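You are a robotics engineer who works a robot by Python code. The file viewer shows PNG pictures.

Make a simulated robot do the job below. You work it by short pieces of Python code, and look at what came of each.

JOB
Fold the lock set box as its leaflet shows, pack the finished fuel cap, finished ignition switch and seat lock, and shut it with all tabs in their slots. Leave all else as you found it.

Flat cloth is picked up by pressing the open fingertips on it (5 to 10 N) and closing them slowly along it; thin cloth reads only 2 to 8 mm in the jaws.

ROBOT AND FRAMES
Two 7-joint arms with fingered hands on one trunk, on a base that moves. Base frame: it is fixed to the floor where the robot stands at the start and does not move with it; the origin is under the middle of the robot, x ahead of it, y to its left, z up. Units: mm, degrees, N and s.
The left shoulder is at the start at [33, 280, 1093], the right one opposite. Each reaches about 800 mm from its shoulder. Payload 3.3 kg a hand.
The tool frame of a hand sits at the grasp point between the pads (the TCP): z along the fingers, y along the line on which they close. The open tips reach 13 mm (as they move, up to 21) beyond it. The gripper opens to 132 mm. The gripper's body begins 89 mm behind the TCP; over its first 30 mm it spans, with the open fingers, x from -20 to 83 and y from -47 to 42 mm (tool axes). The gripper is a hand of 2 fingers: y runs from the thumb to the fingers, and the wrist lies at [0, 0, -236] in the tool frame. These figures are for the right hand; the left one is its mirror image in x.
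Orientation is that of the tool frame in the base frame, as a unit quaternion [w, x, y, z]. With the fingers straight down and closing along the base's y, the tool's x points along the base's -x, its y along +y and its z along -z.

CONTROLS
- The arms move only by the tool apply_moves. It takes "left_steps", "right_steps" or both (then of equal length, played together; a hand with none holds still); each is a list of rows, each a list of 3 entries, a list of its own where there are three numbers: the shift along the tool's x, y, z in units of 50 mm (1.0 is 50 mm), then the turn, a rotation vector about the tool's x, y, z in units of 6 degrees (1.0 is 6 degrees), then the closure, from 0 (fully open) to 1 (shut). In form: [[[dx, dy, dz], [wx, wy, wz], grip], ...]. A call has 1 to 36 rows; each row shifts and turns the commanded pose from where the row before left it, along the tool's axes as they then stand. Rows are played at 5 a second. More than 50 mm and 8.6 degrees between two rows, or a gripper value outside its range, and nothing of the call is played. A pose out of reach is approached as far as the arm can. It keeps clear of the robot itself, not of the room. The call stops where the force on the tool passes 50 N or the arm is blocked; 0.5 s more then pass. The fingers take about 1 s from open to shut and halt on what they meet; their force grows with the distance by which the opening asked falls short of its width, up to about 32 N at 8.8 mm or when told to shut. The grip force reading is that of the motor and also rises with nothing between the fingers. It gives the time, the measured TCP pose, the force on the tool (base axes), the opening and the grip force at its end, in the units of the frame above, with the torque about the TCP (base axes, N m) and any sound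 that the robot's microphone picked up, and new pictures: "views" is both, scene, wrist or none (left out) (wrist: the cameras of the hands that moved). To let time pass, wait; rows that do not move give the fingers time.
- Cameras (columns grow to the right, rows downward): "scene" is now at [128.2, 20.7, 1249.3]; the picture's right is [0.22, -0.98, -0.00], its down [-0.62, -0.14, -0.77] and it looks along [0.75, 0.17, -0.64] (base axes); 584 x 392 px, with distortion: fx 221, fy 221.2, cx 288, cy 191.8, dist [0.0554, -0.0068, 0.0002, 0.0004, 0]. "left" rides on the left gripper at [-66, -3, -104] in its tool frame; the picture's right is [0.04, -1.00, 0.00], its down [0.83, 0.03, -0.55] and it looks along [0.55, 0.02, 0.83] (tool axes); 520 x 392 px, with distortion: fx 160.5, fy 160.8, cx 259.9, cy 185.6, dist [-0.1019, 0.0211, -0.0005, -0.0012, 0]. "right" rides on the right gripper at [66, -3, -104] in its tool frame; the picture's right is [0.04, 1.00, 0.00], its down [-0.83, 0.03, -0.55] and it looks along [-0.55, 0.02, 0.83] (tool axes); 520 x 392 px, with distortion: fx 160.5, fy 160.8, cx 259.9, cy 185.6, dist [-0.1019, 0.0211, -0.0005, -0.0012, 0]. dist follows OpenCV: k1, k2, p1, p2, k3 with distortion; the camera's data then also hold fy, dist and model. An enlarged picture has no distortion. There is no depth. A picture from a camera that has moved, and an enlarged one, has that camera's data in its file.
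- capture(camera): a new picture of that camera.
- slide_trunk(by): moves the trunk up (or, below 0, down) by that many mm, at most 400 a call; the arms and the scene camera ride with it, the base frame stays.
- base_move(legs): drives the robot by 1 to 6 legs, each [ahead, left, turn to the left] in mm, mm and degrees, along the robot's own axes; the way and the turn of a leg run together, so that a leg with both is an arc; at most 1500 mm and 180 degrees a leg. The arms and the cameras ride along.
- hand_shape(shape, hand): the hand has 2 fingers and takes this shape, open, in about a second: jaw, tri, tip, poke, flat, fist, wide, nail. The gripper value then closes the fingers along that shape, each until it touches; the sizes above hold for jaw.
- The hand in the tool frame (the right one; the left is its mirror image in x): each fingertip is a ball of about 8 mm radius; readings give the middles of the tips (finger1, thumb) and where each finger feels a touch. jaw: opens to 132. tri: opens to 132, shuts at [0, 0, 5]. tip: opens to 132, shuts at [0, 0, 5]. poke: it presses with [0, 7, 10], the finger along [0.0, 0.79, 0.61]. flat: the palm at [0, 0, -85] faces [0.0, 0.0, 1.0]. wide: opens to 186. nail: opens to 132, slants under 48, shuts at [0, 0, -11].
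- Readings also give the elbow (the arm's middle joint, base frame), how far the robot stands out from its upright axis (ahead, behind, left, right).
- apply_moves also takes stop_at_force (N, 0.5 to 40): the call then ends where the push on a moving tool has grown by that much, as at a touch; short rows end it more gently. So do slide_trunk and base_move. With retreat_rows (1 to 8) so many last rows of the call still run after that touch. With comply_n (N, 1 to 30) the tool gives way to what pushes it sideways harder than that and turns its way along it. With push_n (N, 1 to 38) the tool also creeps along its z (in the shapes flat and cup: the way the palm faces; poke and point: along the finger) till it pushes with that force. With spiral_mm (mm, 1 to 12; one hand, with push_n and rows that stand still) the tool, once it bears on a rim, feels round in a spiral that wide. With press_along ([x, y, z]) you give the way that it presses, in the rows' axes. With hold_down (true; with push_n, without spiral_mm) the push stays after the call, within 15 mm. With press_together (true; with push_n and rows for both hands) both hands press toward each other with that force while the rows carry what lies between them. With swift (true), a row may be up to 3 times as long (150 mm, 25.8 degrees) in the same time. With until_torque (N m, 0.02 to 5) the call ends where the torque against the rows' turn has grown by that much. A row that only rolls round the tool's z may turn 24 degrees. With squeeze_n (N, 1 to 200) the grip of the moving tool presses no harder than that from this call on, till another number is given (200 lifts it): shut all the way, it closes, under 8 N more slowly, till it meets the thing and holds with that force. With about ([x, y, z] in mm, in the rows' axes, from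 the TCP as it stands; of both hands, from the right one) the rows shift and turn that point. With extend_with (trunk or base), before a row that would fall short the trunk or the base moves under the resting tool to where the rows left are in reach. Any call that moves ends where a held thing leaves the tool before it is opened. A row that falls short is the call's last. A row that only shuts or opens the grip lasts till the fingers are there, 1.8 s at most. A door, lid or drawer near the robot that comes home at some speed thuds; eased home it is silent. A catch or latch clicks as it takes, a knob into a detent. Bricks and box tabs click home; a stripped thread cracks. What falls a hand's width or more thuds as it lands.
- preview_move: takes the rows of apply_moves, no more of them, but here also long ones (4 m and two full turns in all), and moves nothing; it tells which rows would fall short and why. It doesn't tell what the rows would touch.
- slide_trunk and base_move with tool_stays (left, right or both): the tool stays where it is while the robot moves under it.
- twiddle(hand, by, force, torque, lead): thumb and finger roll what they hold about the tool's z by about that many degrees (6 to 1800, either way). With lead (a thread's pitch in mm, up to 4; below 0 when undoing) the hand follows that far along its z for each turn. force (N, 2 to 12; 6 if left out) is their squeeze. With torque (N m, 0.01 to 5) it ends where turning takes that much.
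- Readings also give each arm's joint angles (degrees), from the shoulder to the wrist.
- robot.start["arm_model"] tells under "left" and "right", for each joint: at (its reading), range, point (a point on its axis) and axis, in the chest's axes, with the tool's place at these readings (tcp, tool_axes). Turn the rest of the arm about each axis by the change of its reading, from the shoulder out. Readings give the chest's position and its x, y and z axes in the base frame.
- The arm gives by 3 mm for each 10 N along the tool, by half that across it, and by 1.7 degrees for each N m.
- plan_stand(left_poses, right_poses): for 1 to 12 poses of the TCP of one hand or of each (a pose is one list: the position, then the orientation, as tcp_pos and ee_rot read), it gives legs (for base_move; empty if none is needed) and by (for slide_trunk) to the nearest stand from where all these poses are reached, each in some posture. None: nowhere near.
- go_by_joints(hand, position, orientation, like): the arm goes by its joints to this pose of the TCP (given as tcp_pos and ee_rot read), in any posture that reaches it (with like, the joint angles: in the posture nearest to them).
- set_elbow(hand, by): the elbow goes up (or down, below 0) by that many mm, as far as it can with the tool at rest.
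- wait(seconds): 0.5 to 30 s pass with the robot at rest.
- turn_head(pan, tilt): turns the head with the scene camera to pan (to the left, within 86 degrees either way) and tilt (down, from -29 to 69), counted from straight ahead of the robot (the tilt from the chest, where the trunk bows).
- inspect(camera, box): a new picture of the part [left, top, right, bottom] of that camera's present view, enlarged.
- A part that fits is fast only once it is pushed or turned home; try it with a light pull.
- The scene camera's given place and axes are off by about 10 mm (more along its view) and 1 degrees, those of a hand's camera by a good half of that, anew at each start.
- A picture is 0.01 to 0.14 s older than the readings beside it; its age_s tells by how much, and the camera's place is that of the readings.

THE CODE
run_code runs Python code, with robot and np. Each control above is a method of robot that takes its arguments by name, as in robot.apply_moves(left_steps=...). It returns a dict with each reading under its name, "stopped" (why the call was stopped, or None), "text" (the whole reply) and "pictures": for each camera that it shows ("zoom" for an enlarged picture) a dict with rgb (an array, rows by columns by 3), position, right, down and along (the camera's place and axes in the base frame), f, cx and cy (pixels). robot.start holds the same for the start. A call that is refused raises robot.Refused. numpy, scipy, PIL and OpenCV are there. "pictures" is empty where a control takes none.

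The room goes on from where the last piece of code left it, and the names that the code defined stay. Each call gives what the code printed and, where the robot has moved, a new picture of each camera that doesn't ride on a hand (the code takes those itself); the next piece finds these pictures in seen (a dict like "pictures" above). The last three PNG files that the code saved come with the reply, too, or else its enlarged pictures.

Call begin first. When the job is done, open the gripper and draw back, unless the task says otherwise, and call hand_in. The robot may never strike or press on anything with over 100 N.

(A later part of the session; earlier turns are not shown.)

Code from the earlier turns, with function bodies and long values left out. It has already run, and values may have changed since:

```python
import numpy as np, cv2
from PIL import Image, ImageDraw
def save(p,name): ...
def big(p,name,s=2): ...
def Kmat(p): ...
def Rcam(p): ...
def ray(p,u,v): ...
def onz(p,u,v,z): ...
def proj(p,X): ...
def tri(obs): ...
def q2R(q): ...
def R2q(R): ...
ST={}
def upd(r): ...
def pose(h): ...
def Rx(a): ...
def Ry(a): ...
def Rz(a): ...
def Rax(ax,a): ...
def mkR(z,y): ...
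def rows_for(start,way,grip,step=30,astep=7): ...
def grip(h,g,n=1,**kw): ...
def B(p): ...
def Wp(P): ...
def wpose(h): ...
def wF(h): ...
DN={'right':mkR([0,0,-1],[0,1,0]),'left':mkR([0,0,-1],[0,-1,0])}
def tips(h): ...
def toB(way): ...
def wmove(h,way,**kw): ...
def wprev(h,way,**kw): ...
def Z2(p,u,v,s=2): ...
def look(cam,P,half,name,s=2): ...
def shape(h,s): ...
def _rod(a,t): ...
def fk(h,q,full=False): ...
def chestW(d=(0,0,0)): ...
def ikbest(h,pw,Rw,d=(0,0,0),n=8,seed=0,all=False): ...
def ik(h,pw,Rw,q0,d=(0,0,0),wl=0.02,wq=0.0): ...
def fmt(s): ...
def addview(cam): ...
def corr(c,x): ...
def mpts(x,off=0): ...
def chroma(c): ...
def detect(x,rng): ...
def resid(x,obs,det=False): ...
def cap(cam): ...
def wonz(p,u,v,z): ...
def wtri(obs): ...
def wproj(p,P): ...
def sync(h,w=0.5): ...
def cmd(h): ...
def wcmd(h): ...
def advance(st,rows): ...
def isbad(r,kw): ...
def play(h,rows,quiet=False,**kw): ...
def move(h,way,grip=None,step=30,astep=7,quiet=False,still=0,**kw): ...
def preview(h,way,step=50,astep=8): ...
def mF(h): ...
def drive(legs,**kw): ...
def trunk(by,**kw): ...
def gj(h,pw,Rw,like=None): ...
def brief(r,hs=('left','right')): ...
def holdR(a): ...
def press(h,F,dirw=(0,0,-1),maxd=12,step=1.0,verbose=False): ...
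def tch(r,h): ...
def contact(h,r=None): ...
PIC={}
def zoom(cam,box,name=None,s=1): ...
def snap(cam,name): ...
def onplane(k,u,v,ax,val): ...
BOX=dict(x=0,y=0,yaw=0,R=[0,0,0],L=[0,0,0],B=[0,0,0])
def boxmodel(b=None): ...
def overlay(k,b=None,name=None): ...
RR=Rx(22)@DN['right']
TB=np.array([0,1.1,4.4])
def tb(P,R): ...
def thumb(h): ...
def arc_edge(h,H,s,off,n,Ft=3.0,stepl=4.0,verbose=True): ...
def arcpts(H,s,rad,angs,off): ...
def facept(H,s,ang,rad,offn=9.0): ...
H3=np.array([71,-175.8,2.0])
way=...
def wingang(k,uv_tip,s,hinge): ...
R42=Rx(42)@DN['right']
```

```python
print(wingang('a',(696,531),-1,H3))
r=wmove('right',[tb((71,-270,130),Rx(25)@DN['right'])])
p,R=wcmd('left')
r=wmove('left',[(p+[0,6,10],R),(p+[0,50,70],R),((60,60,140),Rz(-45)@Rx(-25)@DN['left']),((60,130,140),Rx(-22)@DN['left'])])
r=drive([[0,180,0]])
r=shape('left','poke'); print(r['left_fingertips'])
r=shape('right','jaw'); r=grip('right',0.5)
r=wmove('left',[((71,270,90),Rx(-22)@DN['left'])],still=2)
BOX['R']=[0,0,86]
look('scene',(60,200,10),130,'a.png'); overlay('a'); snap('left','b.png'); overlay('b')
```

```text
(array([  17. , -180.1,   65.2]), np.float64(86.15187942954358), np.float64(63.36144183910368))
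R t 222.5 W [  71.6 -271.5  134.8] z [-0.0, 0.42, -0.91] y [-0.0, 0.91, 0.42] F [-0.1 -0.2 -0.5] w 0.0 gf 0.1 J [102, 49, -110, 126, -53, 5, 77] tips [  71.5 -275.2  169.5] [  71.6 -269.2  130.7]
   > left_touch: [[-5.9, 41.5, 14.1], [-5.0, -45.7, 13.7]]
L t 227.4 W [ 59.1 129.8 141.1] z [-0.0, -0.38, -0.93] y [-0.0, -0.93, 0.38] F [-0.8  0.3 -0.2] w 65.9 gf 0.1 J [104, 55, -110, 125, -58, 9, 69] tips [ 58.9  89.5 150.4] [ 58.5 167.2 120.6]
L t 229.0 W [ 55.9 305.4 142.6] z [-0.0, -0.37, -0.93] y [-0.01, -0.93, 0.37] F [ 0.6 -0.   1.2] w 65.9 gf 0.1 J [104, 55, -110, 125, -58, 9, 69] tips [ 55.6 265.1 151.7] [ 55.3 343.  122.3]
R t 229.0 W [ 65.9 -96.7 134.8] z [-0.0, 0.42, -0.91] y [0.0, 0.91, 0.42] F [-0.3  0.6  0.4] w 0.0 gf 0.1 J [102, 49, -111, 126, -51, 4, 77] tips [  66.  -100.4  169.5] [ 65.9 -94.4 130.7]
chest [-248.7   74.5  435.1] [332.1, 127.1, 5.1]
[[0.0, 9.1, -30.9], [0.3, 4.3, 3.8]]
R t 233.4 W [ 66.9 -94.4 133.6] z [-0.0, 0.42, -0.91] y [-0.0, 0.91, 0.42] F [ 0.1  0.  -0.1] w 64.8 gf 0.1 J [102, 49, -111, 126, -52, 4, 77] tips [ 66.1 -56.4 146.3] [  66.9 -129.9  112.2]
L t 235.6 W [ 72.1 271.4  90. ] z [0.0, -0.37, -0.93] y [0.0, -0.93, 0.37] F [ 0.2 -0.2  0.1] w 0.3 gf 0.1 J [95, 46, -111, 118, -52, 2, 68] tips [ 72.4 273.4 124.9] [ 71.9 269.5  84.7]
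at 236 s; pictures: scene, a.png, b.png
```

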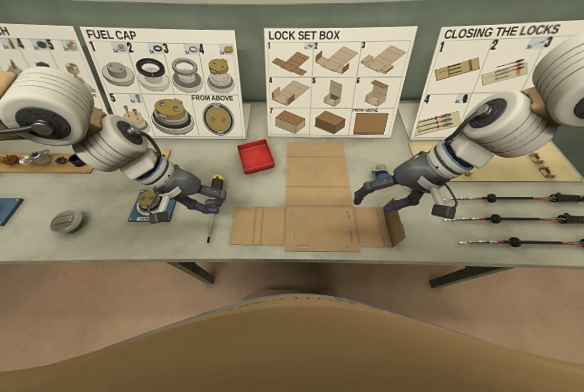

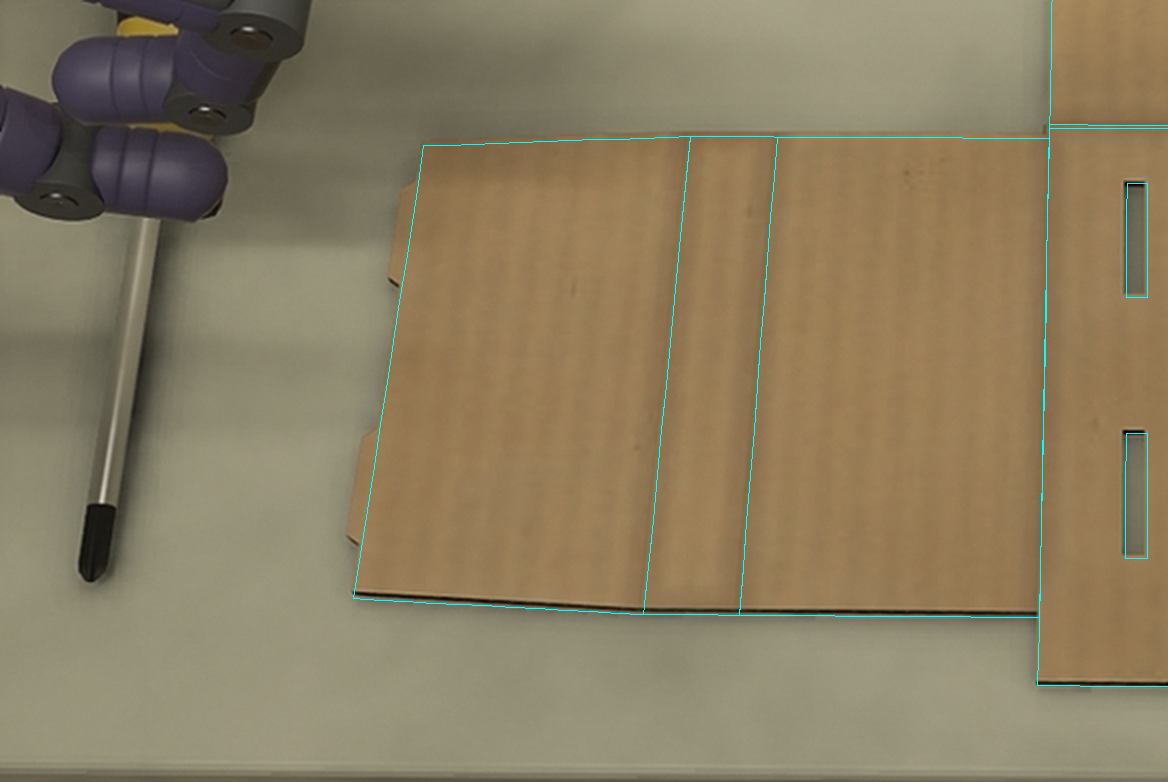

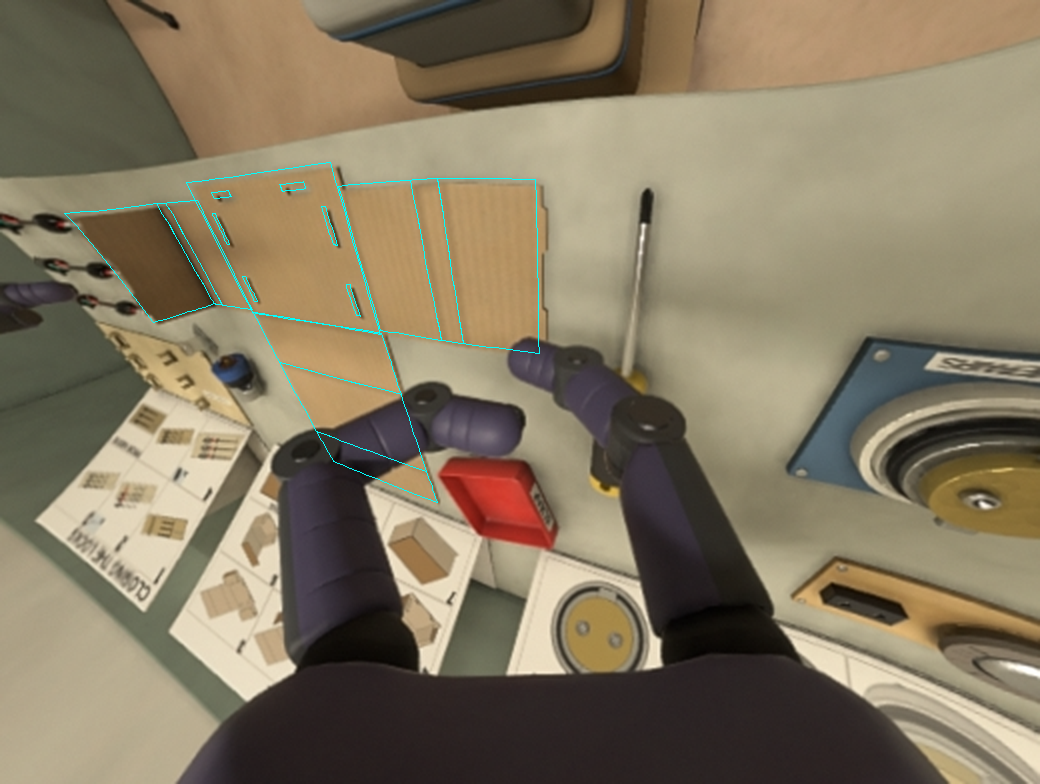

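```python
def holdRs(a,s): return mkR([0,s*np.sin(np.radians(a)),-np.cos(np.radians(a))],[-1,0,0])
RH=holdRs(43,1)
print(fmt(ik('right',(71,164,16),RH,ST['right_joint angles'])))
r=wmove('right',[((71,30,110),Rz(45)@Rx(30)@DN['right']),((71,150,50),RH),((71,164,19.5),RH)],still=2,step=20)
r=press('right',19,step=1.5)
def tb(P,R,h=None):
    t=np.array(ST[h+'_fingertips'][1]) if h else TB
    return (np.array(P,float)-R@t,R)
TB=np.array(ST['left_fingertips'][1]); print(TB)
RLw=Rx(-22)@DN['left']
r=wmove('left',[tb((71,258,40),RLw),tb((71,258,12),RLw)],still=2,step=15)
r=press('left',1.5,step=1.0)
print(wcmd('left')[0]+RLw@TB)
look('scene',(60,220,10),130,'a.png'); overlay('a')
```

```text
([60, 13, -93, 87, -36, -11, -32], 36, [23, -234, 285])
R t 240.4 W [ 70.  164.3  20.1] z [0.0, 0.68, -0.73] y [-1.0, 0.0, -0.0] F [ 0.3  0.  -0.1] w 65.6 gf 0.0 J [79, 8, -120, 93, -15, -7, -12] tips [ 30.2 167.   16.4] [111.2 167.1  16.7]
R t 246.0 W [ 71.3 164.5  16.2] z [-0.0, 0.69, -0.73] y [-1.0, 0.0, 0.01] F [-1.  -4.8 18.7] w 66.1 gf 0.0 J [79, 8, -122, 91, -13, -6, -13] tips [ 30.5 167.4  12.7] [112.5 167.5  12.6]
   > right_touch: [[5.6, 42.8, 14.1], [5.2, -45.6, 13.1]]
[-0.2 -0.2  5.6]
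L t 247.7 W [ 70.5 261.5  16.2] z [0.0, -0.37, -0.93] y [0.0, -0.93, 0.37] F [ 0.4  0.2 -0.5] w 0.3 gf 0.1 J [84, 42, -113, 110, -46, -4, 62] tips [ 70.8 263.4  51.1] [ 70.3 259.6  10.9]
   > right_touch: [[5.0, 41.6, 14.2], [4.4, -46.6, 12.8]]
L t 252.1 W [ 73.2 261.4  11.8] z [0.01, -0.37, -0.93] y [0.0, -0.93, 0.37] F [-0.3  0.4  1.1] w 0.3 gf 0.1 J [83, 42, -113, 109, -45, -4, 61] tips [ 73.4 263.3  46.7] [ 72.8 258.7   7.9]
   > left_touch: [-, [0.2, -3.1, 12.0]]
   > right_touch: [[5.1, 42.2, 14.5], [4.8, -46.5, 12.8]]
[ 71. 258.   7.]
at 252 s; pictures: scene, a.png
```

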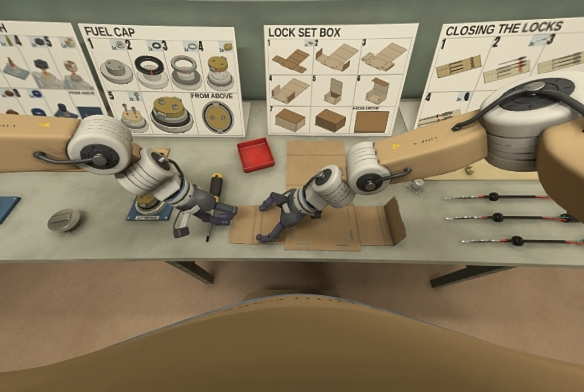

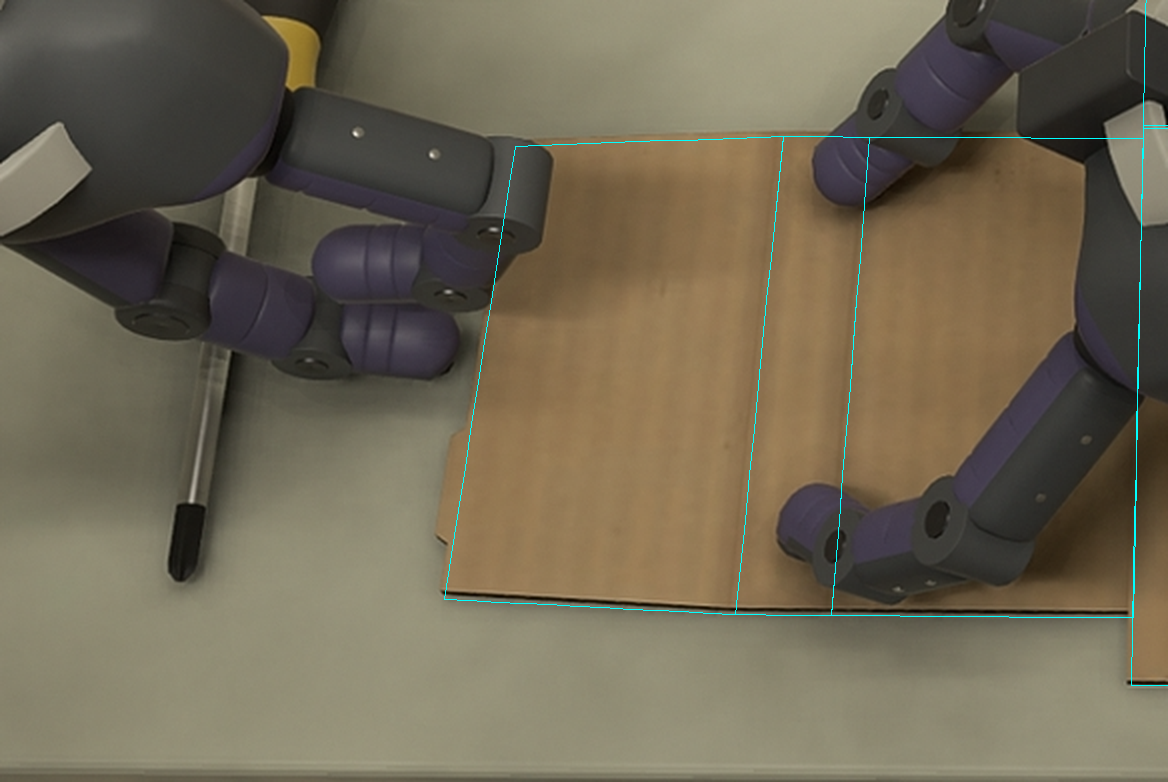

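```python
H3L=np.array([71,183.4,2.0])
for y,z in [(250,7),(248,7),(246.5,7.3),(245.7,9),(245.5,11)]:
    r=wmove('left',[tb((71,y,z),RLw)],still=1,step=3,quiet=True); print(y,z,thumb('left'),wF('left'),tch(r,'left'))
off=np.array([0,-4.5,-7.5]); c=np.array([71,245.5,11])+off-H3L; rad=np.hypot(c[1],c[2]); print(rad)
r=wmove('left',[tb(P,RLw) for P in arcpts(H3L,1,rad-0.3,np.arange(6,47,5),off)],still=2,step=30)
look('scene',(60,200,20),110,'a.png'); overlay('a')
```

```text
250 7 [ 73.3 254.1   7.6] [1.2 5.  6.1] left_touch: [-, [0.0, 0.1, 12.2]]
248 7 [ 71.7 253.6   8.2] [0.8 6.3 5.7] left_touch: [-, [-0.2, 0.3, 12.3]]
246.5 7.3 [ 71.8 253.5   8.7] [-1.2 10.5  9.8] left_touch: [-, [-0.3, 2.5, 13.1]]
245.7 9 [ 71.4 252.9   7.4] [ 0.  10.5  4.1] left_touch: [-, [-0.2, 1.3, 12.8]]
245.5 11 [ 72.8 252.9   8.4] [ 2.  10.   1.8] left_touch: [-, [-1.3, -0.2, 14.8]]
57.6195279397532
L t 258.6 W [ 71.3 233.3  59.9] z [0.0, -0.38, -0.93] y [0.0, -0.93, 0.38] F [-0.5  5.7  8.2] w 0.3 gf 0.2 J [90, 39, -110, 115, -50, -3, 72] tips [ 71.6 235.3  94.8] [ 71.6 226.9  60.3]
   > left_touch: [-, [-0.7, 9.2, 11.5]]
   > right_touch: [[4.5, 41.5, 13.9], [4.4, -46.0, 13.5]]
at 259 s; pictures: scene, a.png
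```

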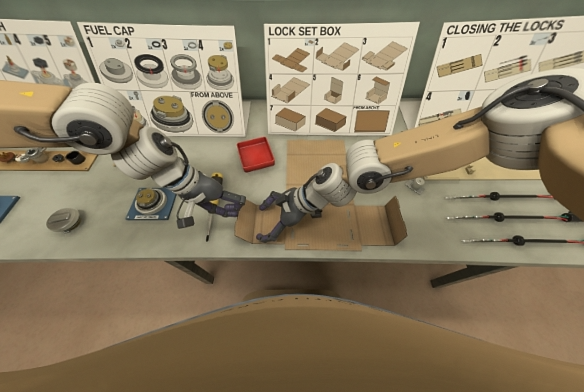

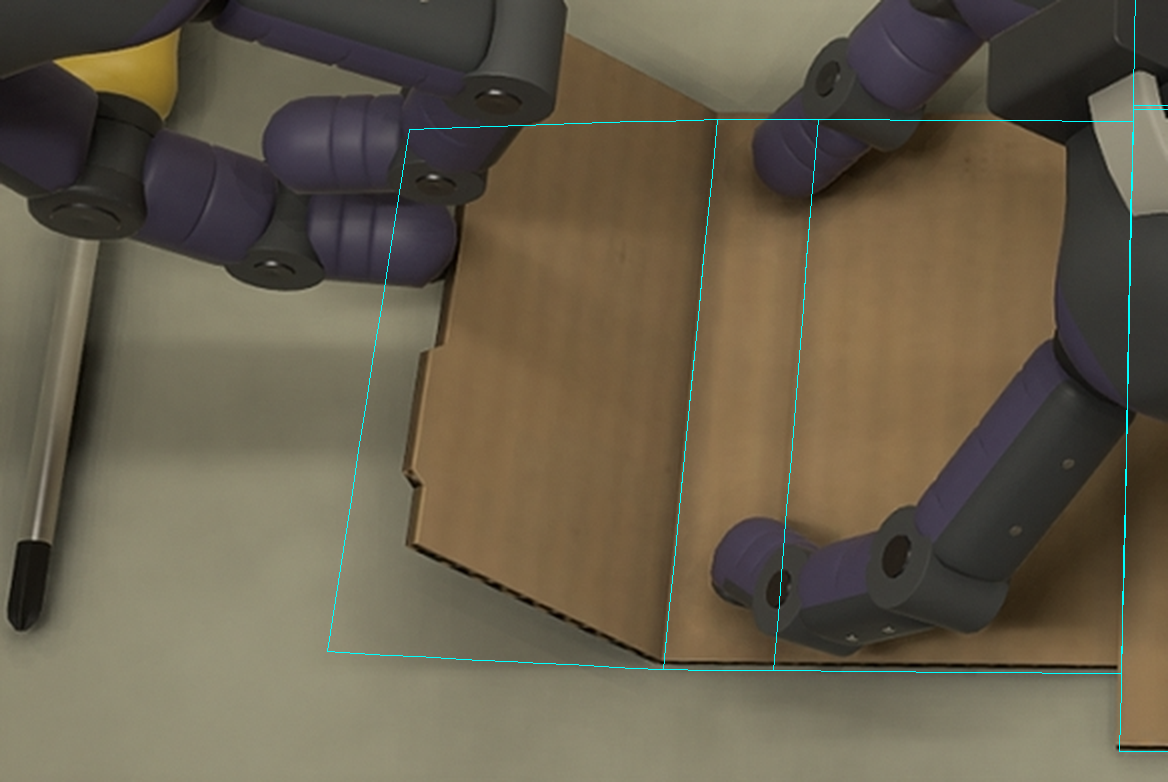

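```python
robot.wait(seconds=3)
r=wmove('left',[tb((71,238,60),RLw),tb((71,262,52),RLw),tb((71,262,22),Rx(-28)@DN['left'])],still=1,step=10)
look('scene',(60,200,20),110,'b.png'); BOX['L']=[0,0,28]; overlay('b')
TB=np.array(ST['left_fingertips'][1]); print(TB,tips('left'))
```

```text
L t 264.7 W [ 72.  266.1  24.7] z [0.0, -0.47, -0.88] y [0.0, -0.88, 0.47] F [-0.9  0.2 -0.9] w 0.3 gf 0.0 J [83, 48, -112, 110, -42, 1, 56] tips [ 72.4 271.7  59.2] [ 72.3 264.   21. ]
   > right_touch: [[4.7, 41.6, 14.1], [5.0, -46.3, 13.8]]
[0.3 0.1 4.3] [array([ 72.4, 271.7,  59.2]), array([ 72.3, 264. ,  21. ])]
at 265 s; pictures: scene, b.png
```

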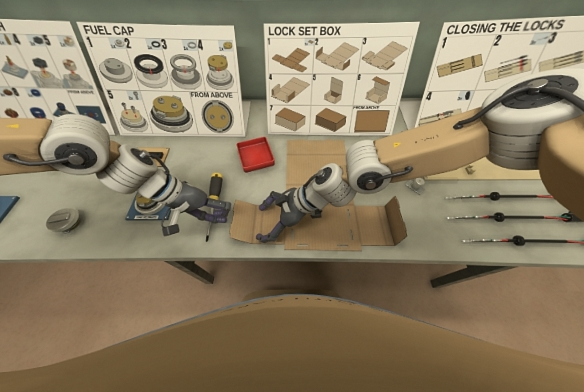

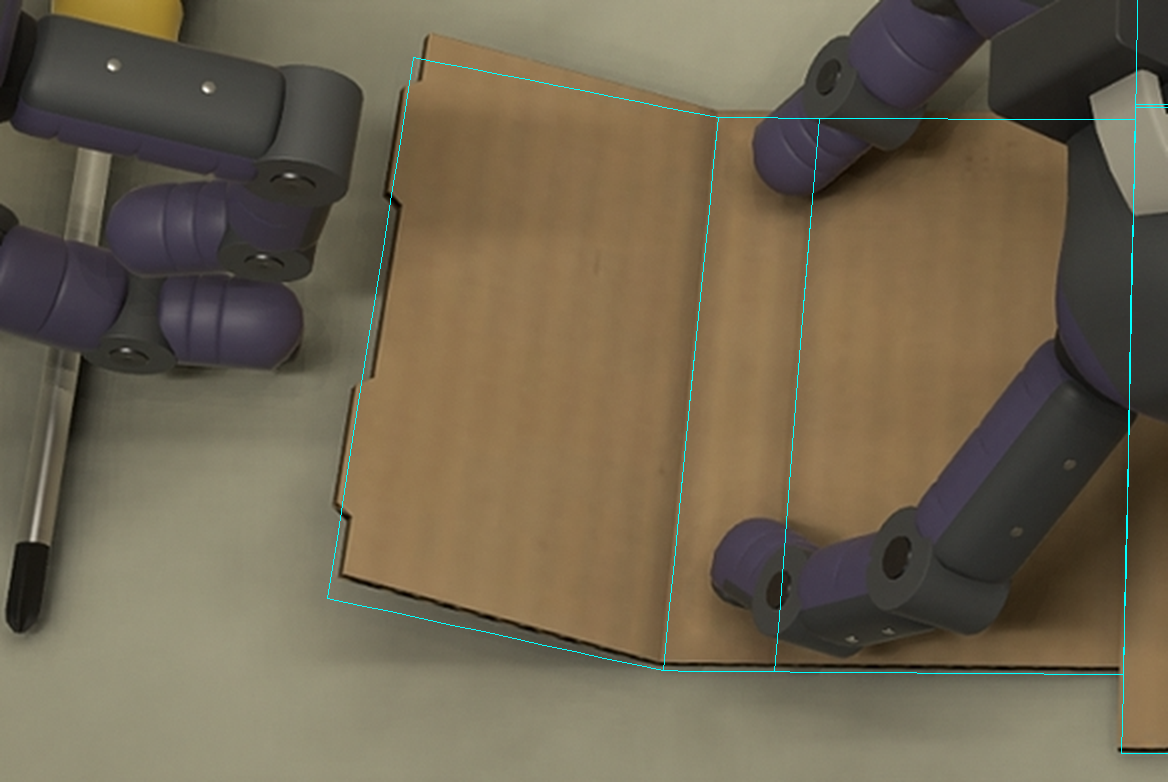

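```python
H3Lh=H3L+[0,2.0,0]
def RLa(a): return Rx(-a)@DN['left']
r=wmove('left',[tb(facept(H3Lh,1,30,48),RLa(28))],step=10,still=1)
for a0,a1 in [(35,65),(70,95),(100,110)]:
    way=[tb(facept(H3Lh,1,a,48),RLa(np.interp(a,[40,100],[28,42]))) for a in range(a0,a1+1,5)]
    r=wmove('left',way,still=2); print(a1,mF('right'))
r=upd(robot.wait(seconds=8)); print(mF('left'))
look('scene',(60,180,20),110,'b.png'); BOX['L']=[0,0,110]; overlay('b')
r=wmove('left',[tb(facept(H3Lh,1,a,48),RLa(42)) for a in (105,100,95,90,85,80,75,70)]+[tb((71,235,60),RLa(42))],still=2)
look('scene',(60,180,20),110,'a.png'); BOX['L']=[0,0,86]; overlay('a')
```

```text
L t 265.9 W [ 71.7 236.   21.3] z [0.0, -0.47, -0.88] y [0.0, -0.88, 0.47] F [ 0.   0.4 -0.6] w 0.3 gf 0.0 J [82, 42, -111, 109, -41, -2, 59] tips [ 72.1 241.6  55.8] [ 72.  233.9  17.5]
   > right_touch: [[5.2, 42.0, 14.0], [5.6, -46.2, 13.0]]
L t 267.8 W [ 71.9 218.8  42.9] z [-0.0, -0.55, -0.83] y [0.0, -0.83, 0.55] F [ 0.4  0.9 -1.1] w 0.3 gf 0.1 J [81, 45, -109, 111, -38, 1, 59] tips [ 72.4 227.8  76.7] [ 72.2 216.3  39.4]
   > left_touch: [-, [0.2, 7.2, 4.7]]
   > right_touch: [[4.5, 42.3, 13.6], [5.3, -46.5, 13.4]]
65 [-1.4 -4.4 18.4]
L t 269.6 W [ 71.1 195.3  51.9] z [0.0, -0.65, -0.76] y [-0.0, -0.76, 0.65] F [ 1.   2.  -0.1] w 0.3 gf 0.1 J [77, 46, -107, 110, -33, 3, 56] tips [ 71.3 208.3  84.3] [ 71.1 191.2  48.3]
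   > left_touch: [-, [-1.9, 3.7, 14.3]]
   > right_touch: [[4.2, 42.1, 14.4], [5.4, -47.0, 14.7]]
95 [-0.9 -4.5 18.8]
L t 270.7 W [ 71.3 183.2  52.9] z [0.0, -0.67, -0.74] y [-0.0, -0.74, 0.67] F [-0.4  1.4  0.3] w 0.3 gf 0.0 J [76, 44, -106, 110, -32, 3, 57] tips [ 71.6 197.   85. ] [ 72.7 180.   49.9]
   > left_touch: [-, [-1.5, 2.8, 13.7]]
   > right_touch: [[5.0, 42.1, 13.5], [5.0, -46.7, 13.9]]
110 [-1.2 -4.1 18.4]
[0.1 1.2 0.2]
L t 281.1 W [ 70.2 240.2  64.3] z [0.0, -0.67, -0.74] y [-0.0, -0.74, 0.67] F [-0.   0.4  0.1] w 0.3 gf 0.2 J [80, 54, -109, 111, -33, 10, 52] tips [ 70.5 254.   96.4] [ 71.5 237.   61.3]
   > right_touch: [[4.4, 42.3, 14.5], [4.8, -46.2, 12.3]]
at 281 s; pictures: scene, b.png, a.png
```

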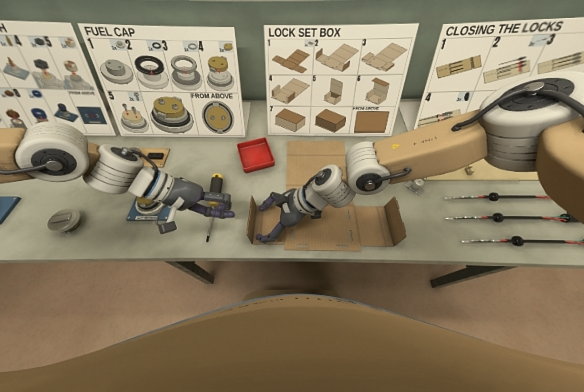

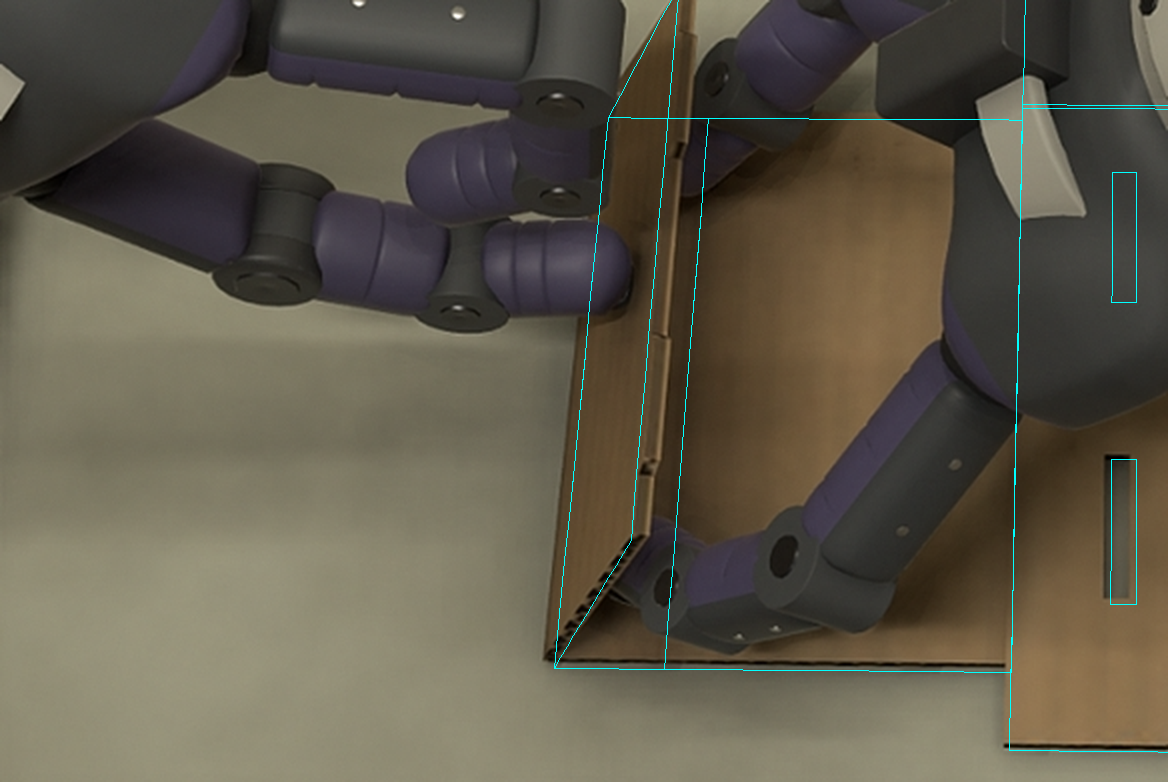

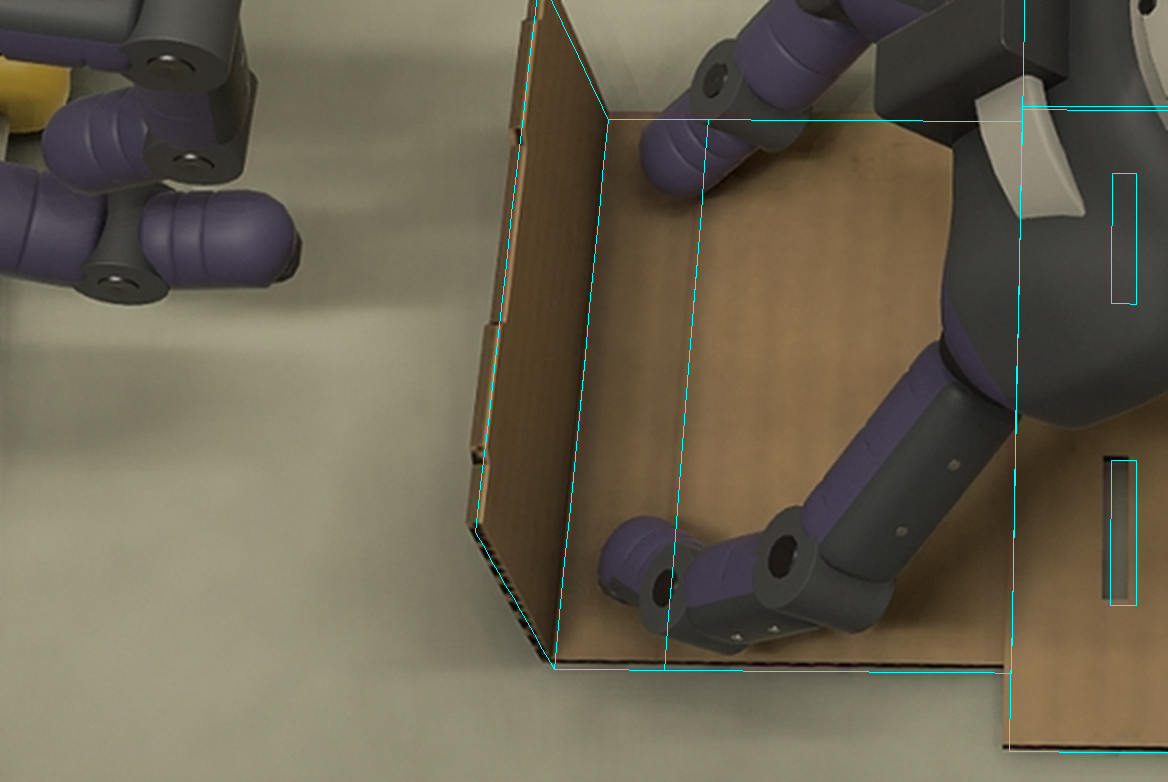

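```python
BOX.update(x=0.2,y=4.9,L=[0,0,87])
print(chestW()[0])
for dy in [0,-60]:
    d=(0,dy,0); print(dy)
    print('hold',fmt(ik('right',(71,112,16),RH,ST['right_joint angles'],d)),fmt(ik('right',(71,50,16),RH,ST['right_joint angles'],d)))
    for a,P in [(45,(71,188,25)),(10,(71,175,30)),(-20,(71,160,35)),(-30,(71,85,30))]:
        s=ik('left',P,holdRs(a,-1),[80,20,-110,100,-30,0,-15],d); print(a,fmt(s),round(s[1],1))
```

```text
[-250.1   76.3  427.5]
0
hold ([62, 23, -94, 96, -36, -9, -32], 46, [18, -283, 290]) ([61, 34, -93, 101, -36, -6, -36], 43, [-2, -336, 298])
45 ([62, 45, -93, 102, -36, 6, -44], 42, [-48, 549, 318]) 0.0
10 ([91, 14, -116, 103, -55, -5, -3], 29, [48, 407, 418]) 0.0
-20 ([93, -23, -124, 71, -78, 13, 1], 0, [22, 228, 420]) 0.2
-30 ([86, -23, -112, 67, -84, 2, -1], 0, [19, 225, 396]) 78.6
-60
hold ([62, 11, -95, 87, -35, -10, -29], 34, [28, -287, 287]) ([63, 23, -95, 96, -35, -9, -31], 46, [19, -345, 293])
45 ([63, 53, -94, 101, -37, 14, -50], 43, [-73, 518, 334]) 0.0
10 ([91, 25, -116, 109, -55, -6, -11], 29, [32, 404, 417]) 0.0
-20 ([98, -13, -128, 88, -71, 11, 7], 10, [41, 216, 444]) 0.0
-30 ([89, -23, -120, 69, -84, 8, 0], 0, [21, 167, 404]) 42.7
at 281 s; pictures: none, as the robot has not moved
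```

```python
p,R=wcmd('right')
r=wmove('right',[(p+[0,-6,10],R),(p+[0,-15,80],R)],quiet=True)
r=wmove('left',[((71,300,130),RLa(35))],quiet=True)
r=shape('left','jaw')
r=drive([[0,-60,0]])
r=wmove('right',[((71,125,50),RH),((71,131.5,19.5),RH)],still=2,step=20)
r=press('right',19,step=1.5)
RP=holdRs(42,-1)
r=wmove('left',[((71,250,130),Rz(-45)@Rx(-38)@DN['left']),((71,225,100),RP)],still=2)
look('scene',(60,180,20),130,'a.png'); overlay('a'); snap('left','b.png'); overlay('b')
```

```text
L t 286.2 W [ 74.4 240.8 128.6] z [0.0, -0.57, -0.82] y [-0.0, -0.82, 0.57] F [ 0.8 -0.2 -0.7] w 131.7 gf 0.1 J [94, 63, -106, 118, -49, 16, 56] tips [ 73.9 177.9 166.6] [ 74.3 298.8  81.5]
R t 286.2 W [71.7 88.7 87.9] z [0.01, 0.68, -0.73] y [-1.0, 0.01, -0.0] F [ 0.3 -0.5  0.5] w 66.1 gf 0.1 J [89, 13, -118, 105, -20, -7, -5] tips [30.6 92.5 84. ] [113.5  91.9  83.7]
chest [-246.2   18.8  427.3] [335.6, 67.5, 5.4]
R t 289.1 W [ 71.3 131.3  19. ] z [0.0, 0.68, -0.73] y [-1.0, 0.0, 0.0] F [0.1 0.1 0.1] w 66.1 gf 0.0 J [78, 3, -120, 88, -16, -6, -11] tips [ 30.3 135.   15.3] [113.2 134.6  14.5]
R t 295.2 W [ 71.7 132.1  14.9] z [-0.0, 0.69, -0.72] y [-1.0, 0.0, 0.01] F [-3.1 -3.3 18.7] w 66.2 gf 0.1 J [78, 3, -120, 87, -15, -5, -12] tips [ 30.8 135.9  12. ] [113.8 134.7  11.5]
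   > right_touch: [[5.2, 41.8, 13.8], [5.0, -45.8, 12.9]]
L t 300.0 W [ 71.6 225.  101. ] z [0.0, -0.67, -0.74] y [-1.0, -0.0, -0.0] F [-0.2  0.3  0.2] w 131.7 gf 0.0 J [92, 62, -116, 114, -34, 18, -38] tips [ -2.8 221.6  97.5] [146.3 222.   97. ]
   > right_touch: [[5.0, 41.5, 13.8], [4.6, -46.1, 12.5]]
at 300 s; pictures: scene, a.png, b.png
```

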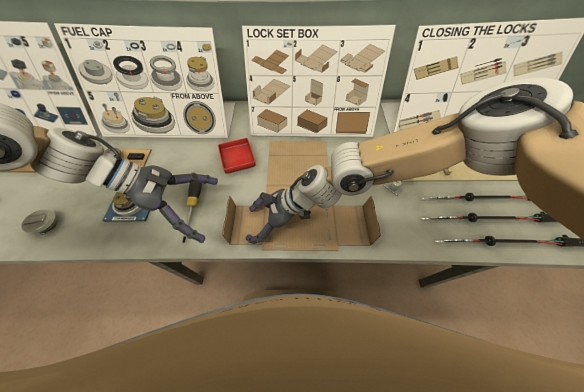

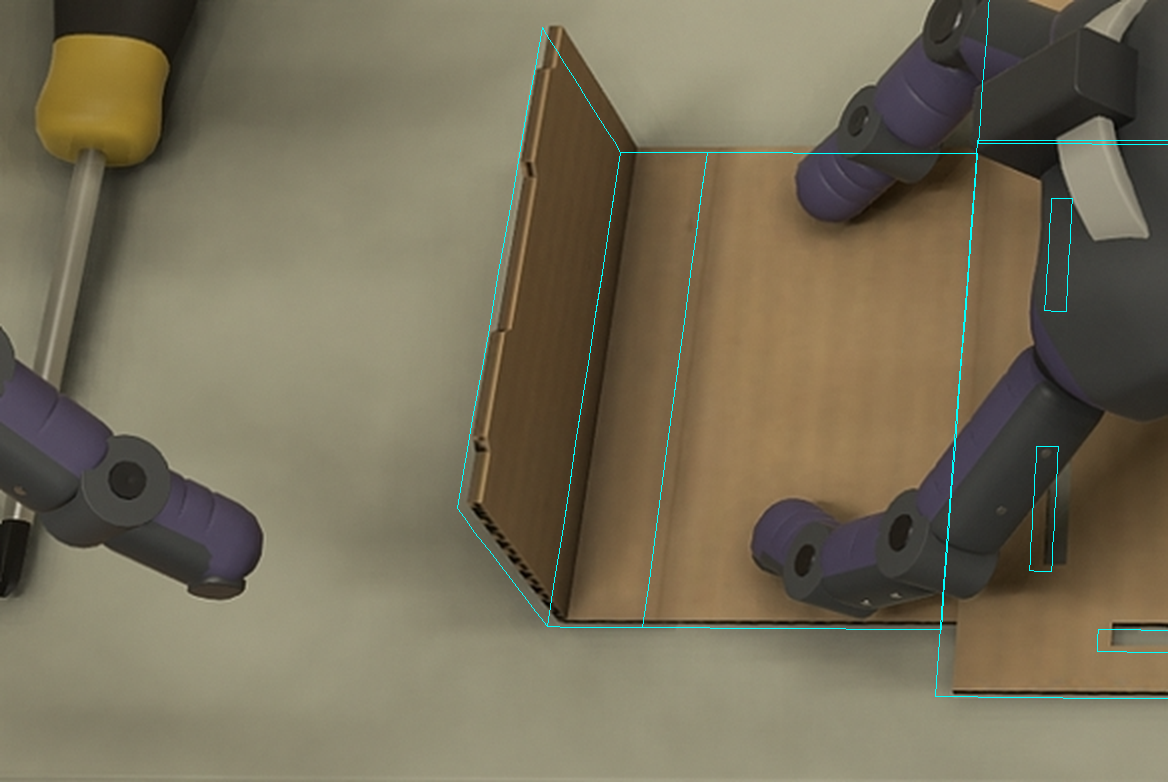

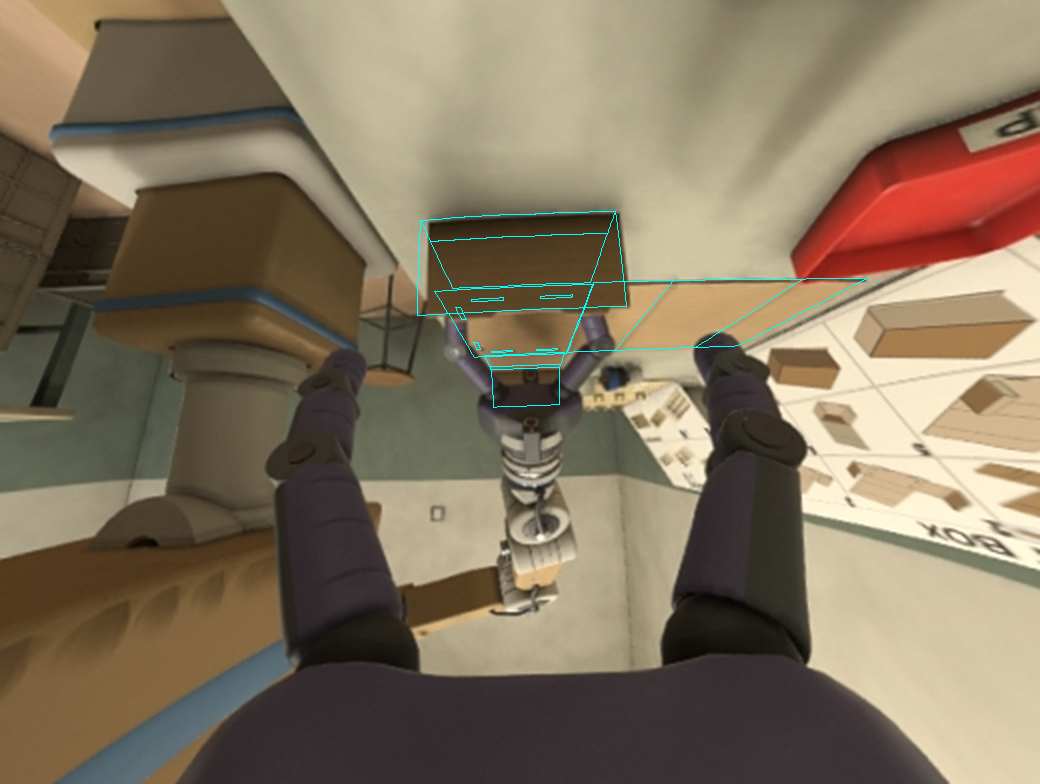

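```python
for uv in [(954,690),(957,622),(567,620),(1046,564),(1067,564),(1113,624)]: print(wonz(*Z2(PIC['a'],*uv),3))
BOX.update(x=0.7,y=1.0)
def wingpts(s,th,b=None):
    b=b or BOX; p=np.array([97,1.5]); a=0; out=[p]
    for ln,t in zip([62.7,20],th[:2]):
        a+=np.radians(t); p=p+ln*np.array([np.cos(a),np.sin(a)]); out.append(p)
    a+=np.radians(th[2]); return out,a
def onwall(s,th,sd,X=71.0):
    out,a=wingpts(s,th); q=out[2]+sd*np.array([np.cos(a),np.sin(a)])
    return np.array([X+BOX['x'],s*q[0]+BOX['y'],q[1]])
def pinchpose(P,a,s):
    R=holdRs(a,-s); return (np.array(P)-R@np.array([0,0,5.0]),R)
P=onwall(1,[0,0,87],22); print(P)
r=wmove('left',[pinchpose(P+[1,25,22],42,1),pinchpose(P+[1,1,0],42,1)],still=2,step=15)
look('scene',(60,180,20),110,'a.png'); overlay('a'); snap('left','b.png'); look('right',(71,180,20),130,'c.png')
```

```text
[ 1.7 98.1  3. ]
[16.1 98.5  3. ]
[ 15.9 180.4   3. ]
[28.8 80.6  3. ]
[28.8 76.2  3. ]
[15.8 65.9  3. ]
[ 71.7 181.9  23.5]
L t 302.0 W [ 71.8 185.6  29.2] z [0.0, -0.67, -0.74] y [-1.0, -0.0, -0.0] F [0.3 0.  0.1] w 131.7 gf 0.0 J [82, 50, -121, 106, -22, 12, -40] tips [ -2.7 182.2  25.7] [146.4 182.6  25.2]
   > right_touch: [[4.9, 41.7, 13.8], [4.7, -46.5, 13.1]]
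at 302 s; pictures: scene, a.png, b.png, c.png
```

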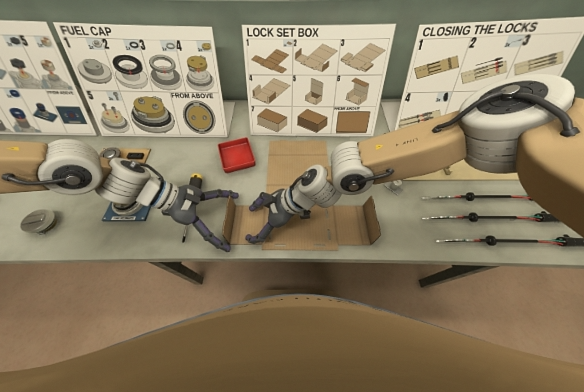

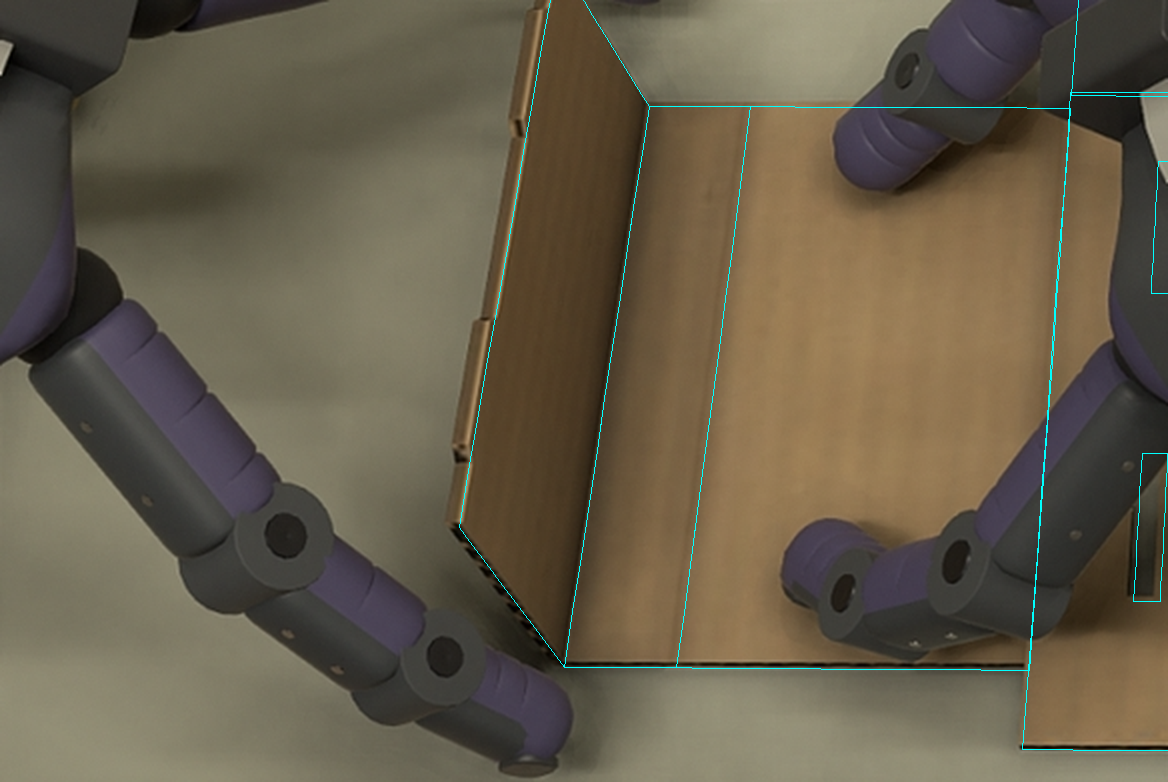

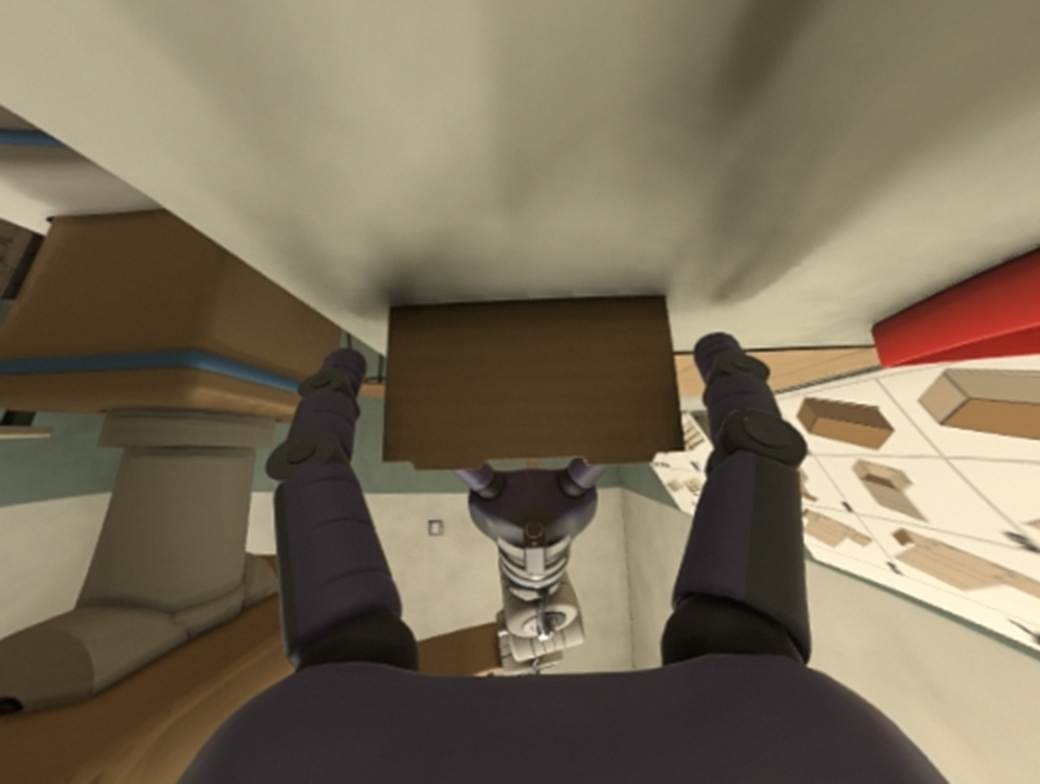

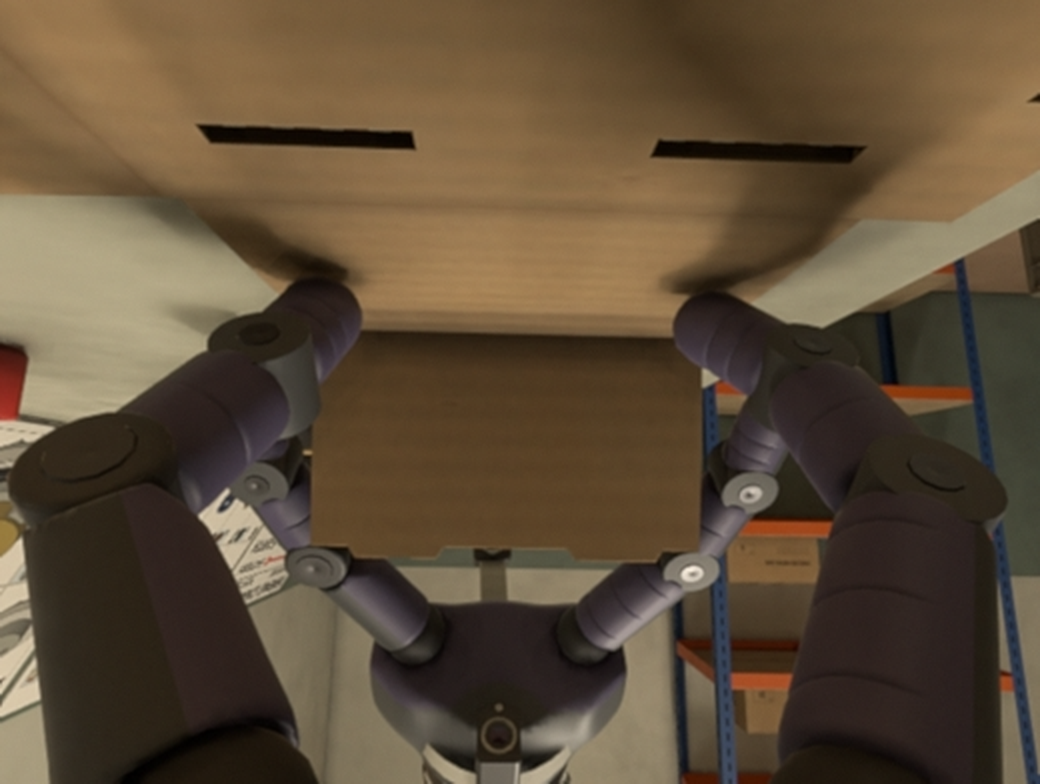

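```python
print(onplane('a',533,720,0,-2.7), onplane('a',455,523,0,18.2), onplane('a',563,664,0,15.4))
r=grip('left',0.08)
def marks(k,pts,name=None):
    im=Image.open(name or k+'.png'); d=ImageDraw.Draw(im)
    for u,v in (wproj(PIC[k],pts)+0.5)*2-0.5: d.ellipse([u-3,v-3,u+3,v+3],outline=(255,0,0))
    im.save(name or k+'.png')
look('scene',(70,182,25),150,'a.png'); marks('a',tips('left')+tips('right'))
```

```text
[ -2.7 176.9  28.8] [ 18.2 184.1  64.6] [ 15.4 180.5   3.3]
L t 303.1 W [ 71.8 185.7  29.2] z [0.0, -0.67, -0.74] y [-1.0, -0.0, -0.0] F [-0.2 -0.2  0.1] w 117.7 gf 0.0 J [82, 50, -121, 106, -22, 12, -40] tips [  6.3 181.8  24.4] [138.8 181.9  24.4]
   > right_touch: [[4.8, 42.3, 14.6], [4.7, -46.0, 12.9]]
at 303 s; pictures: scene, a.png
```

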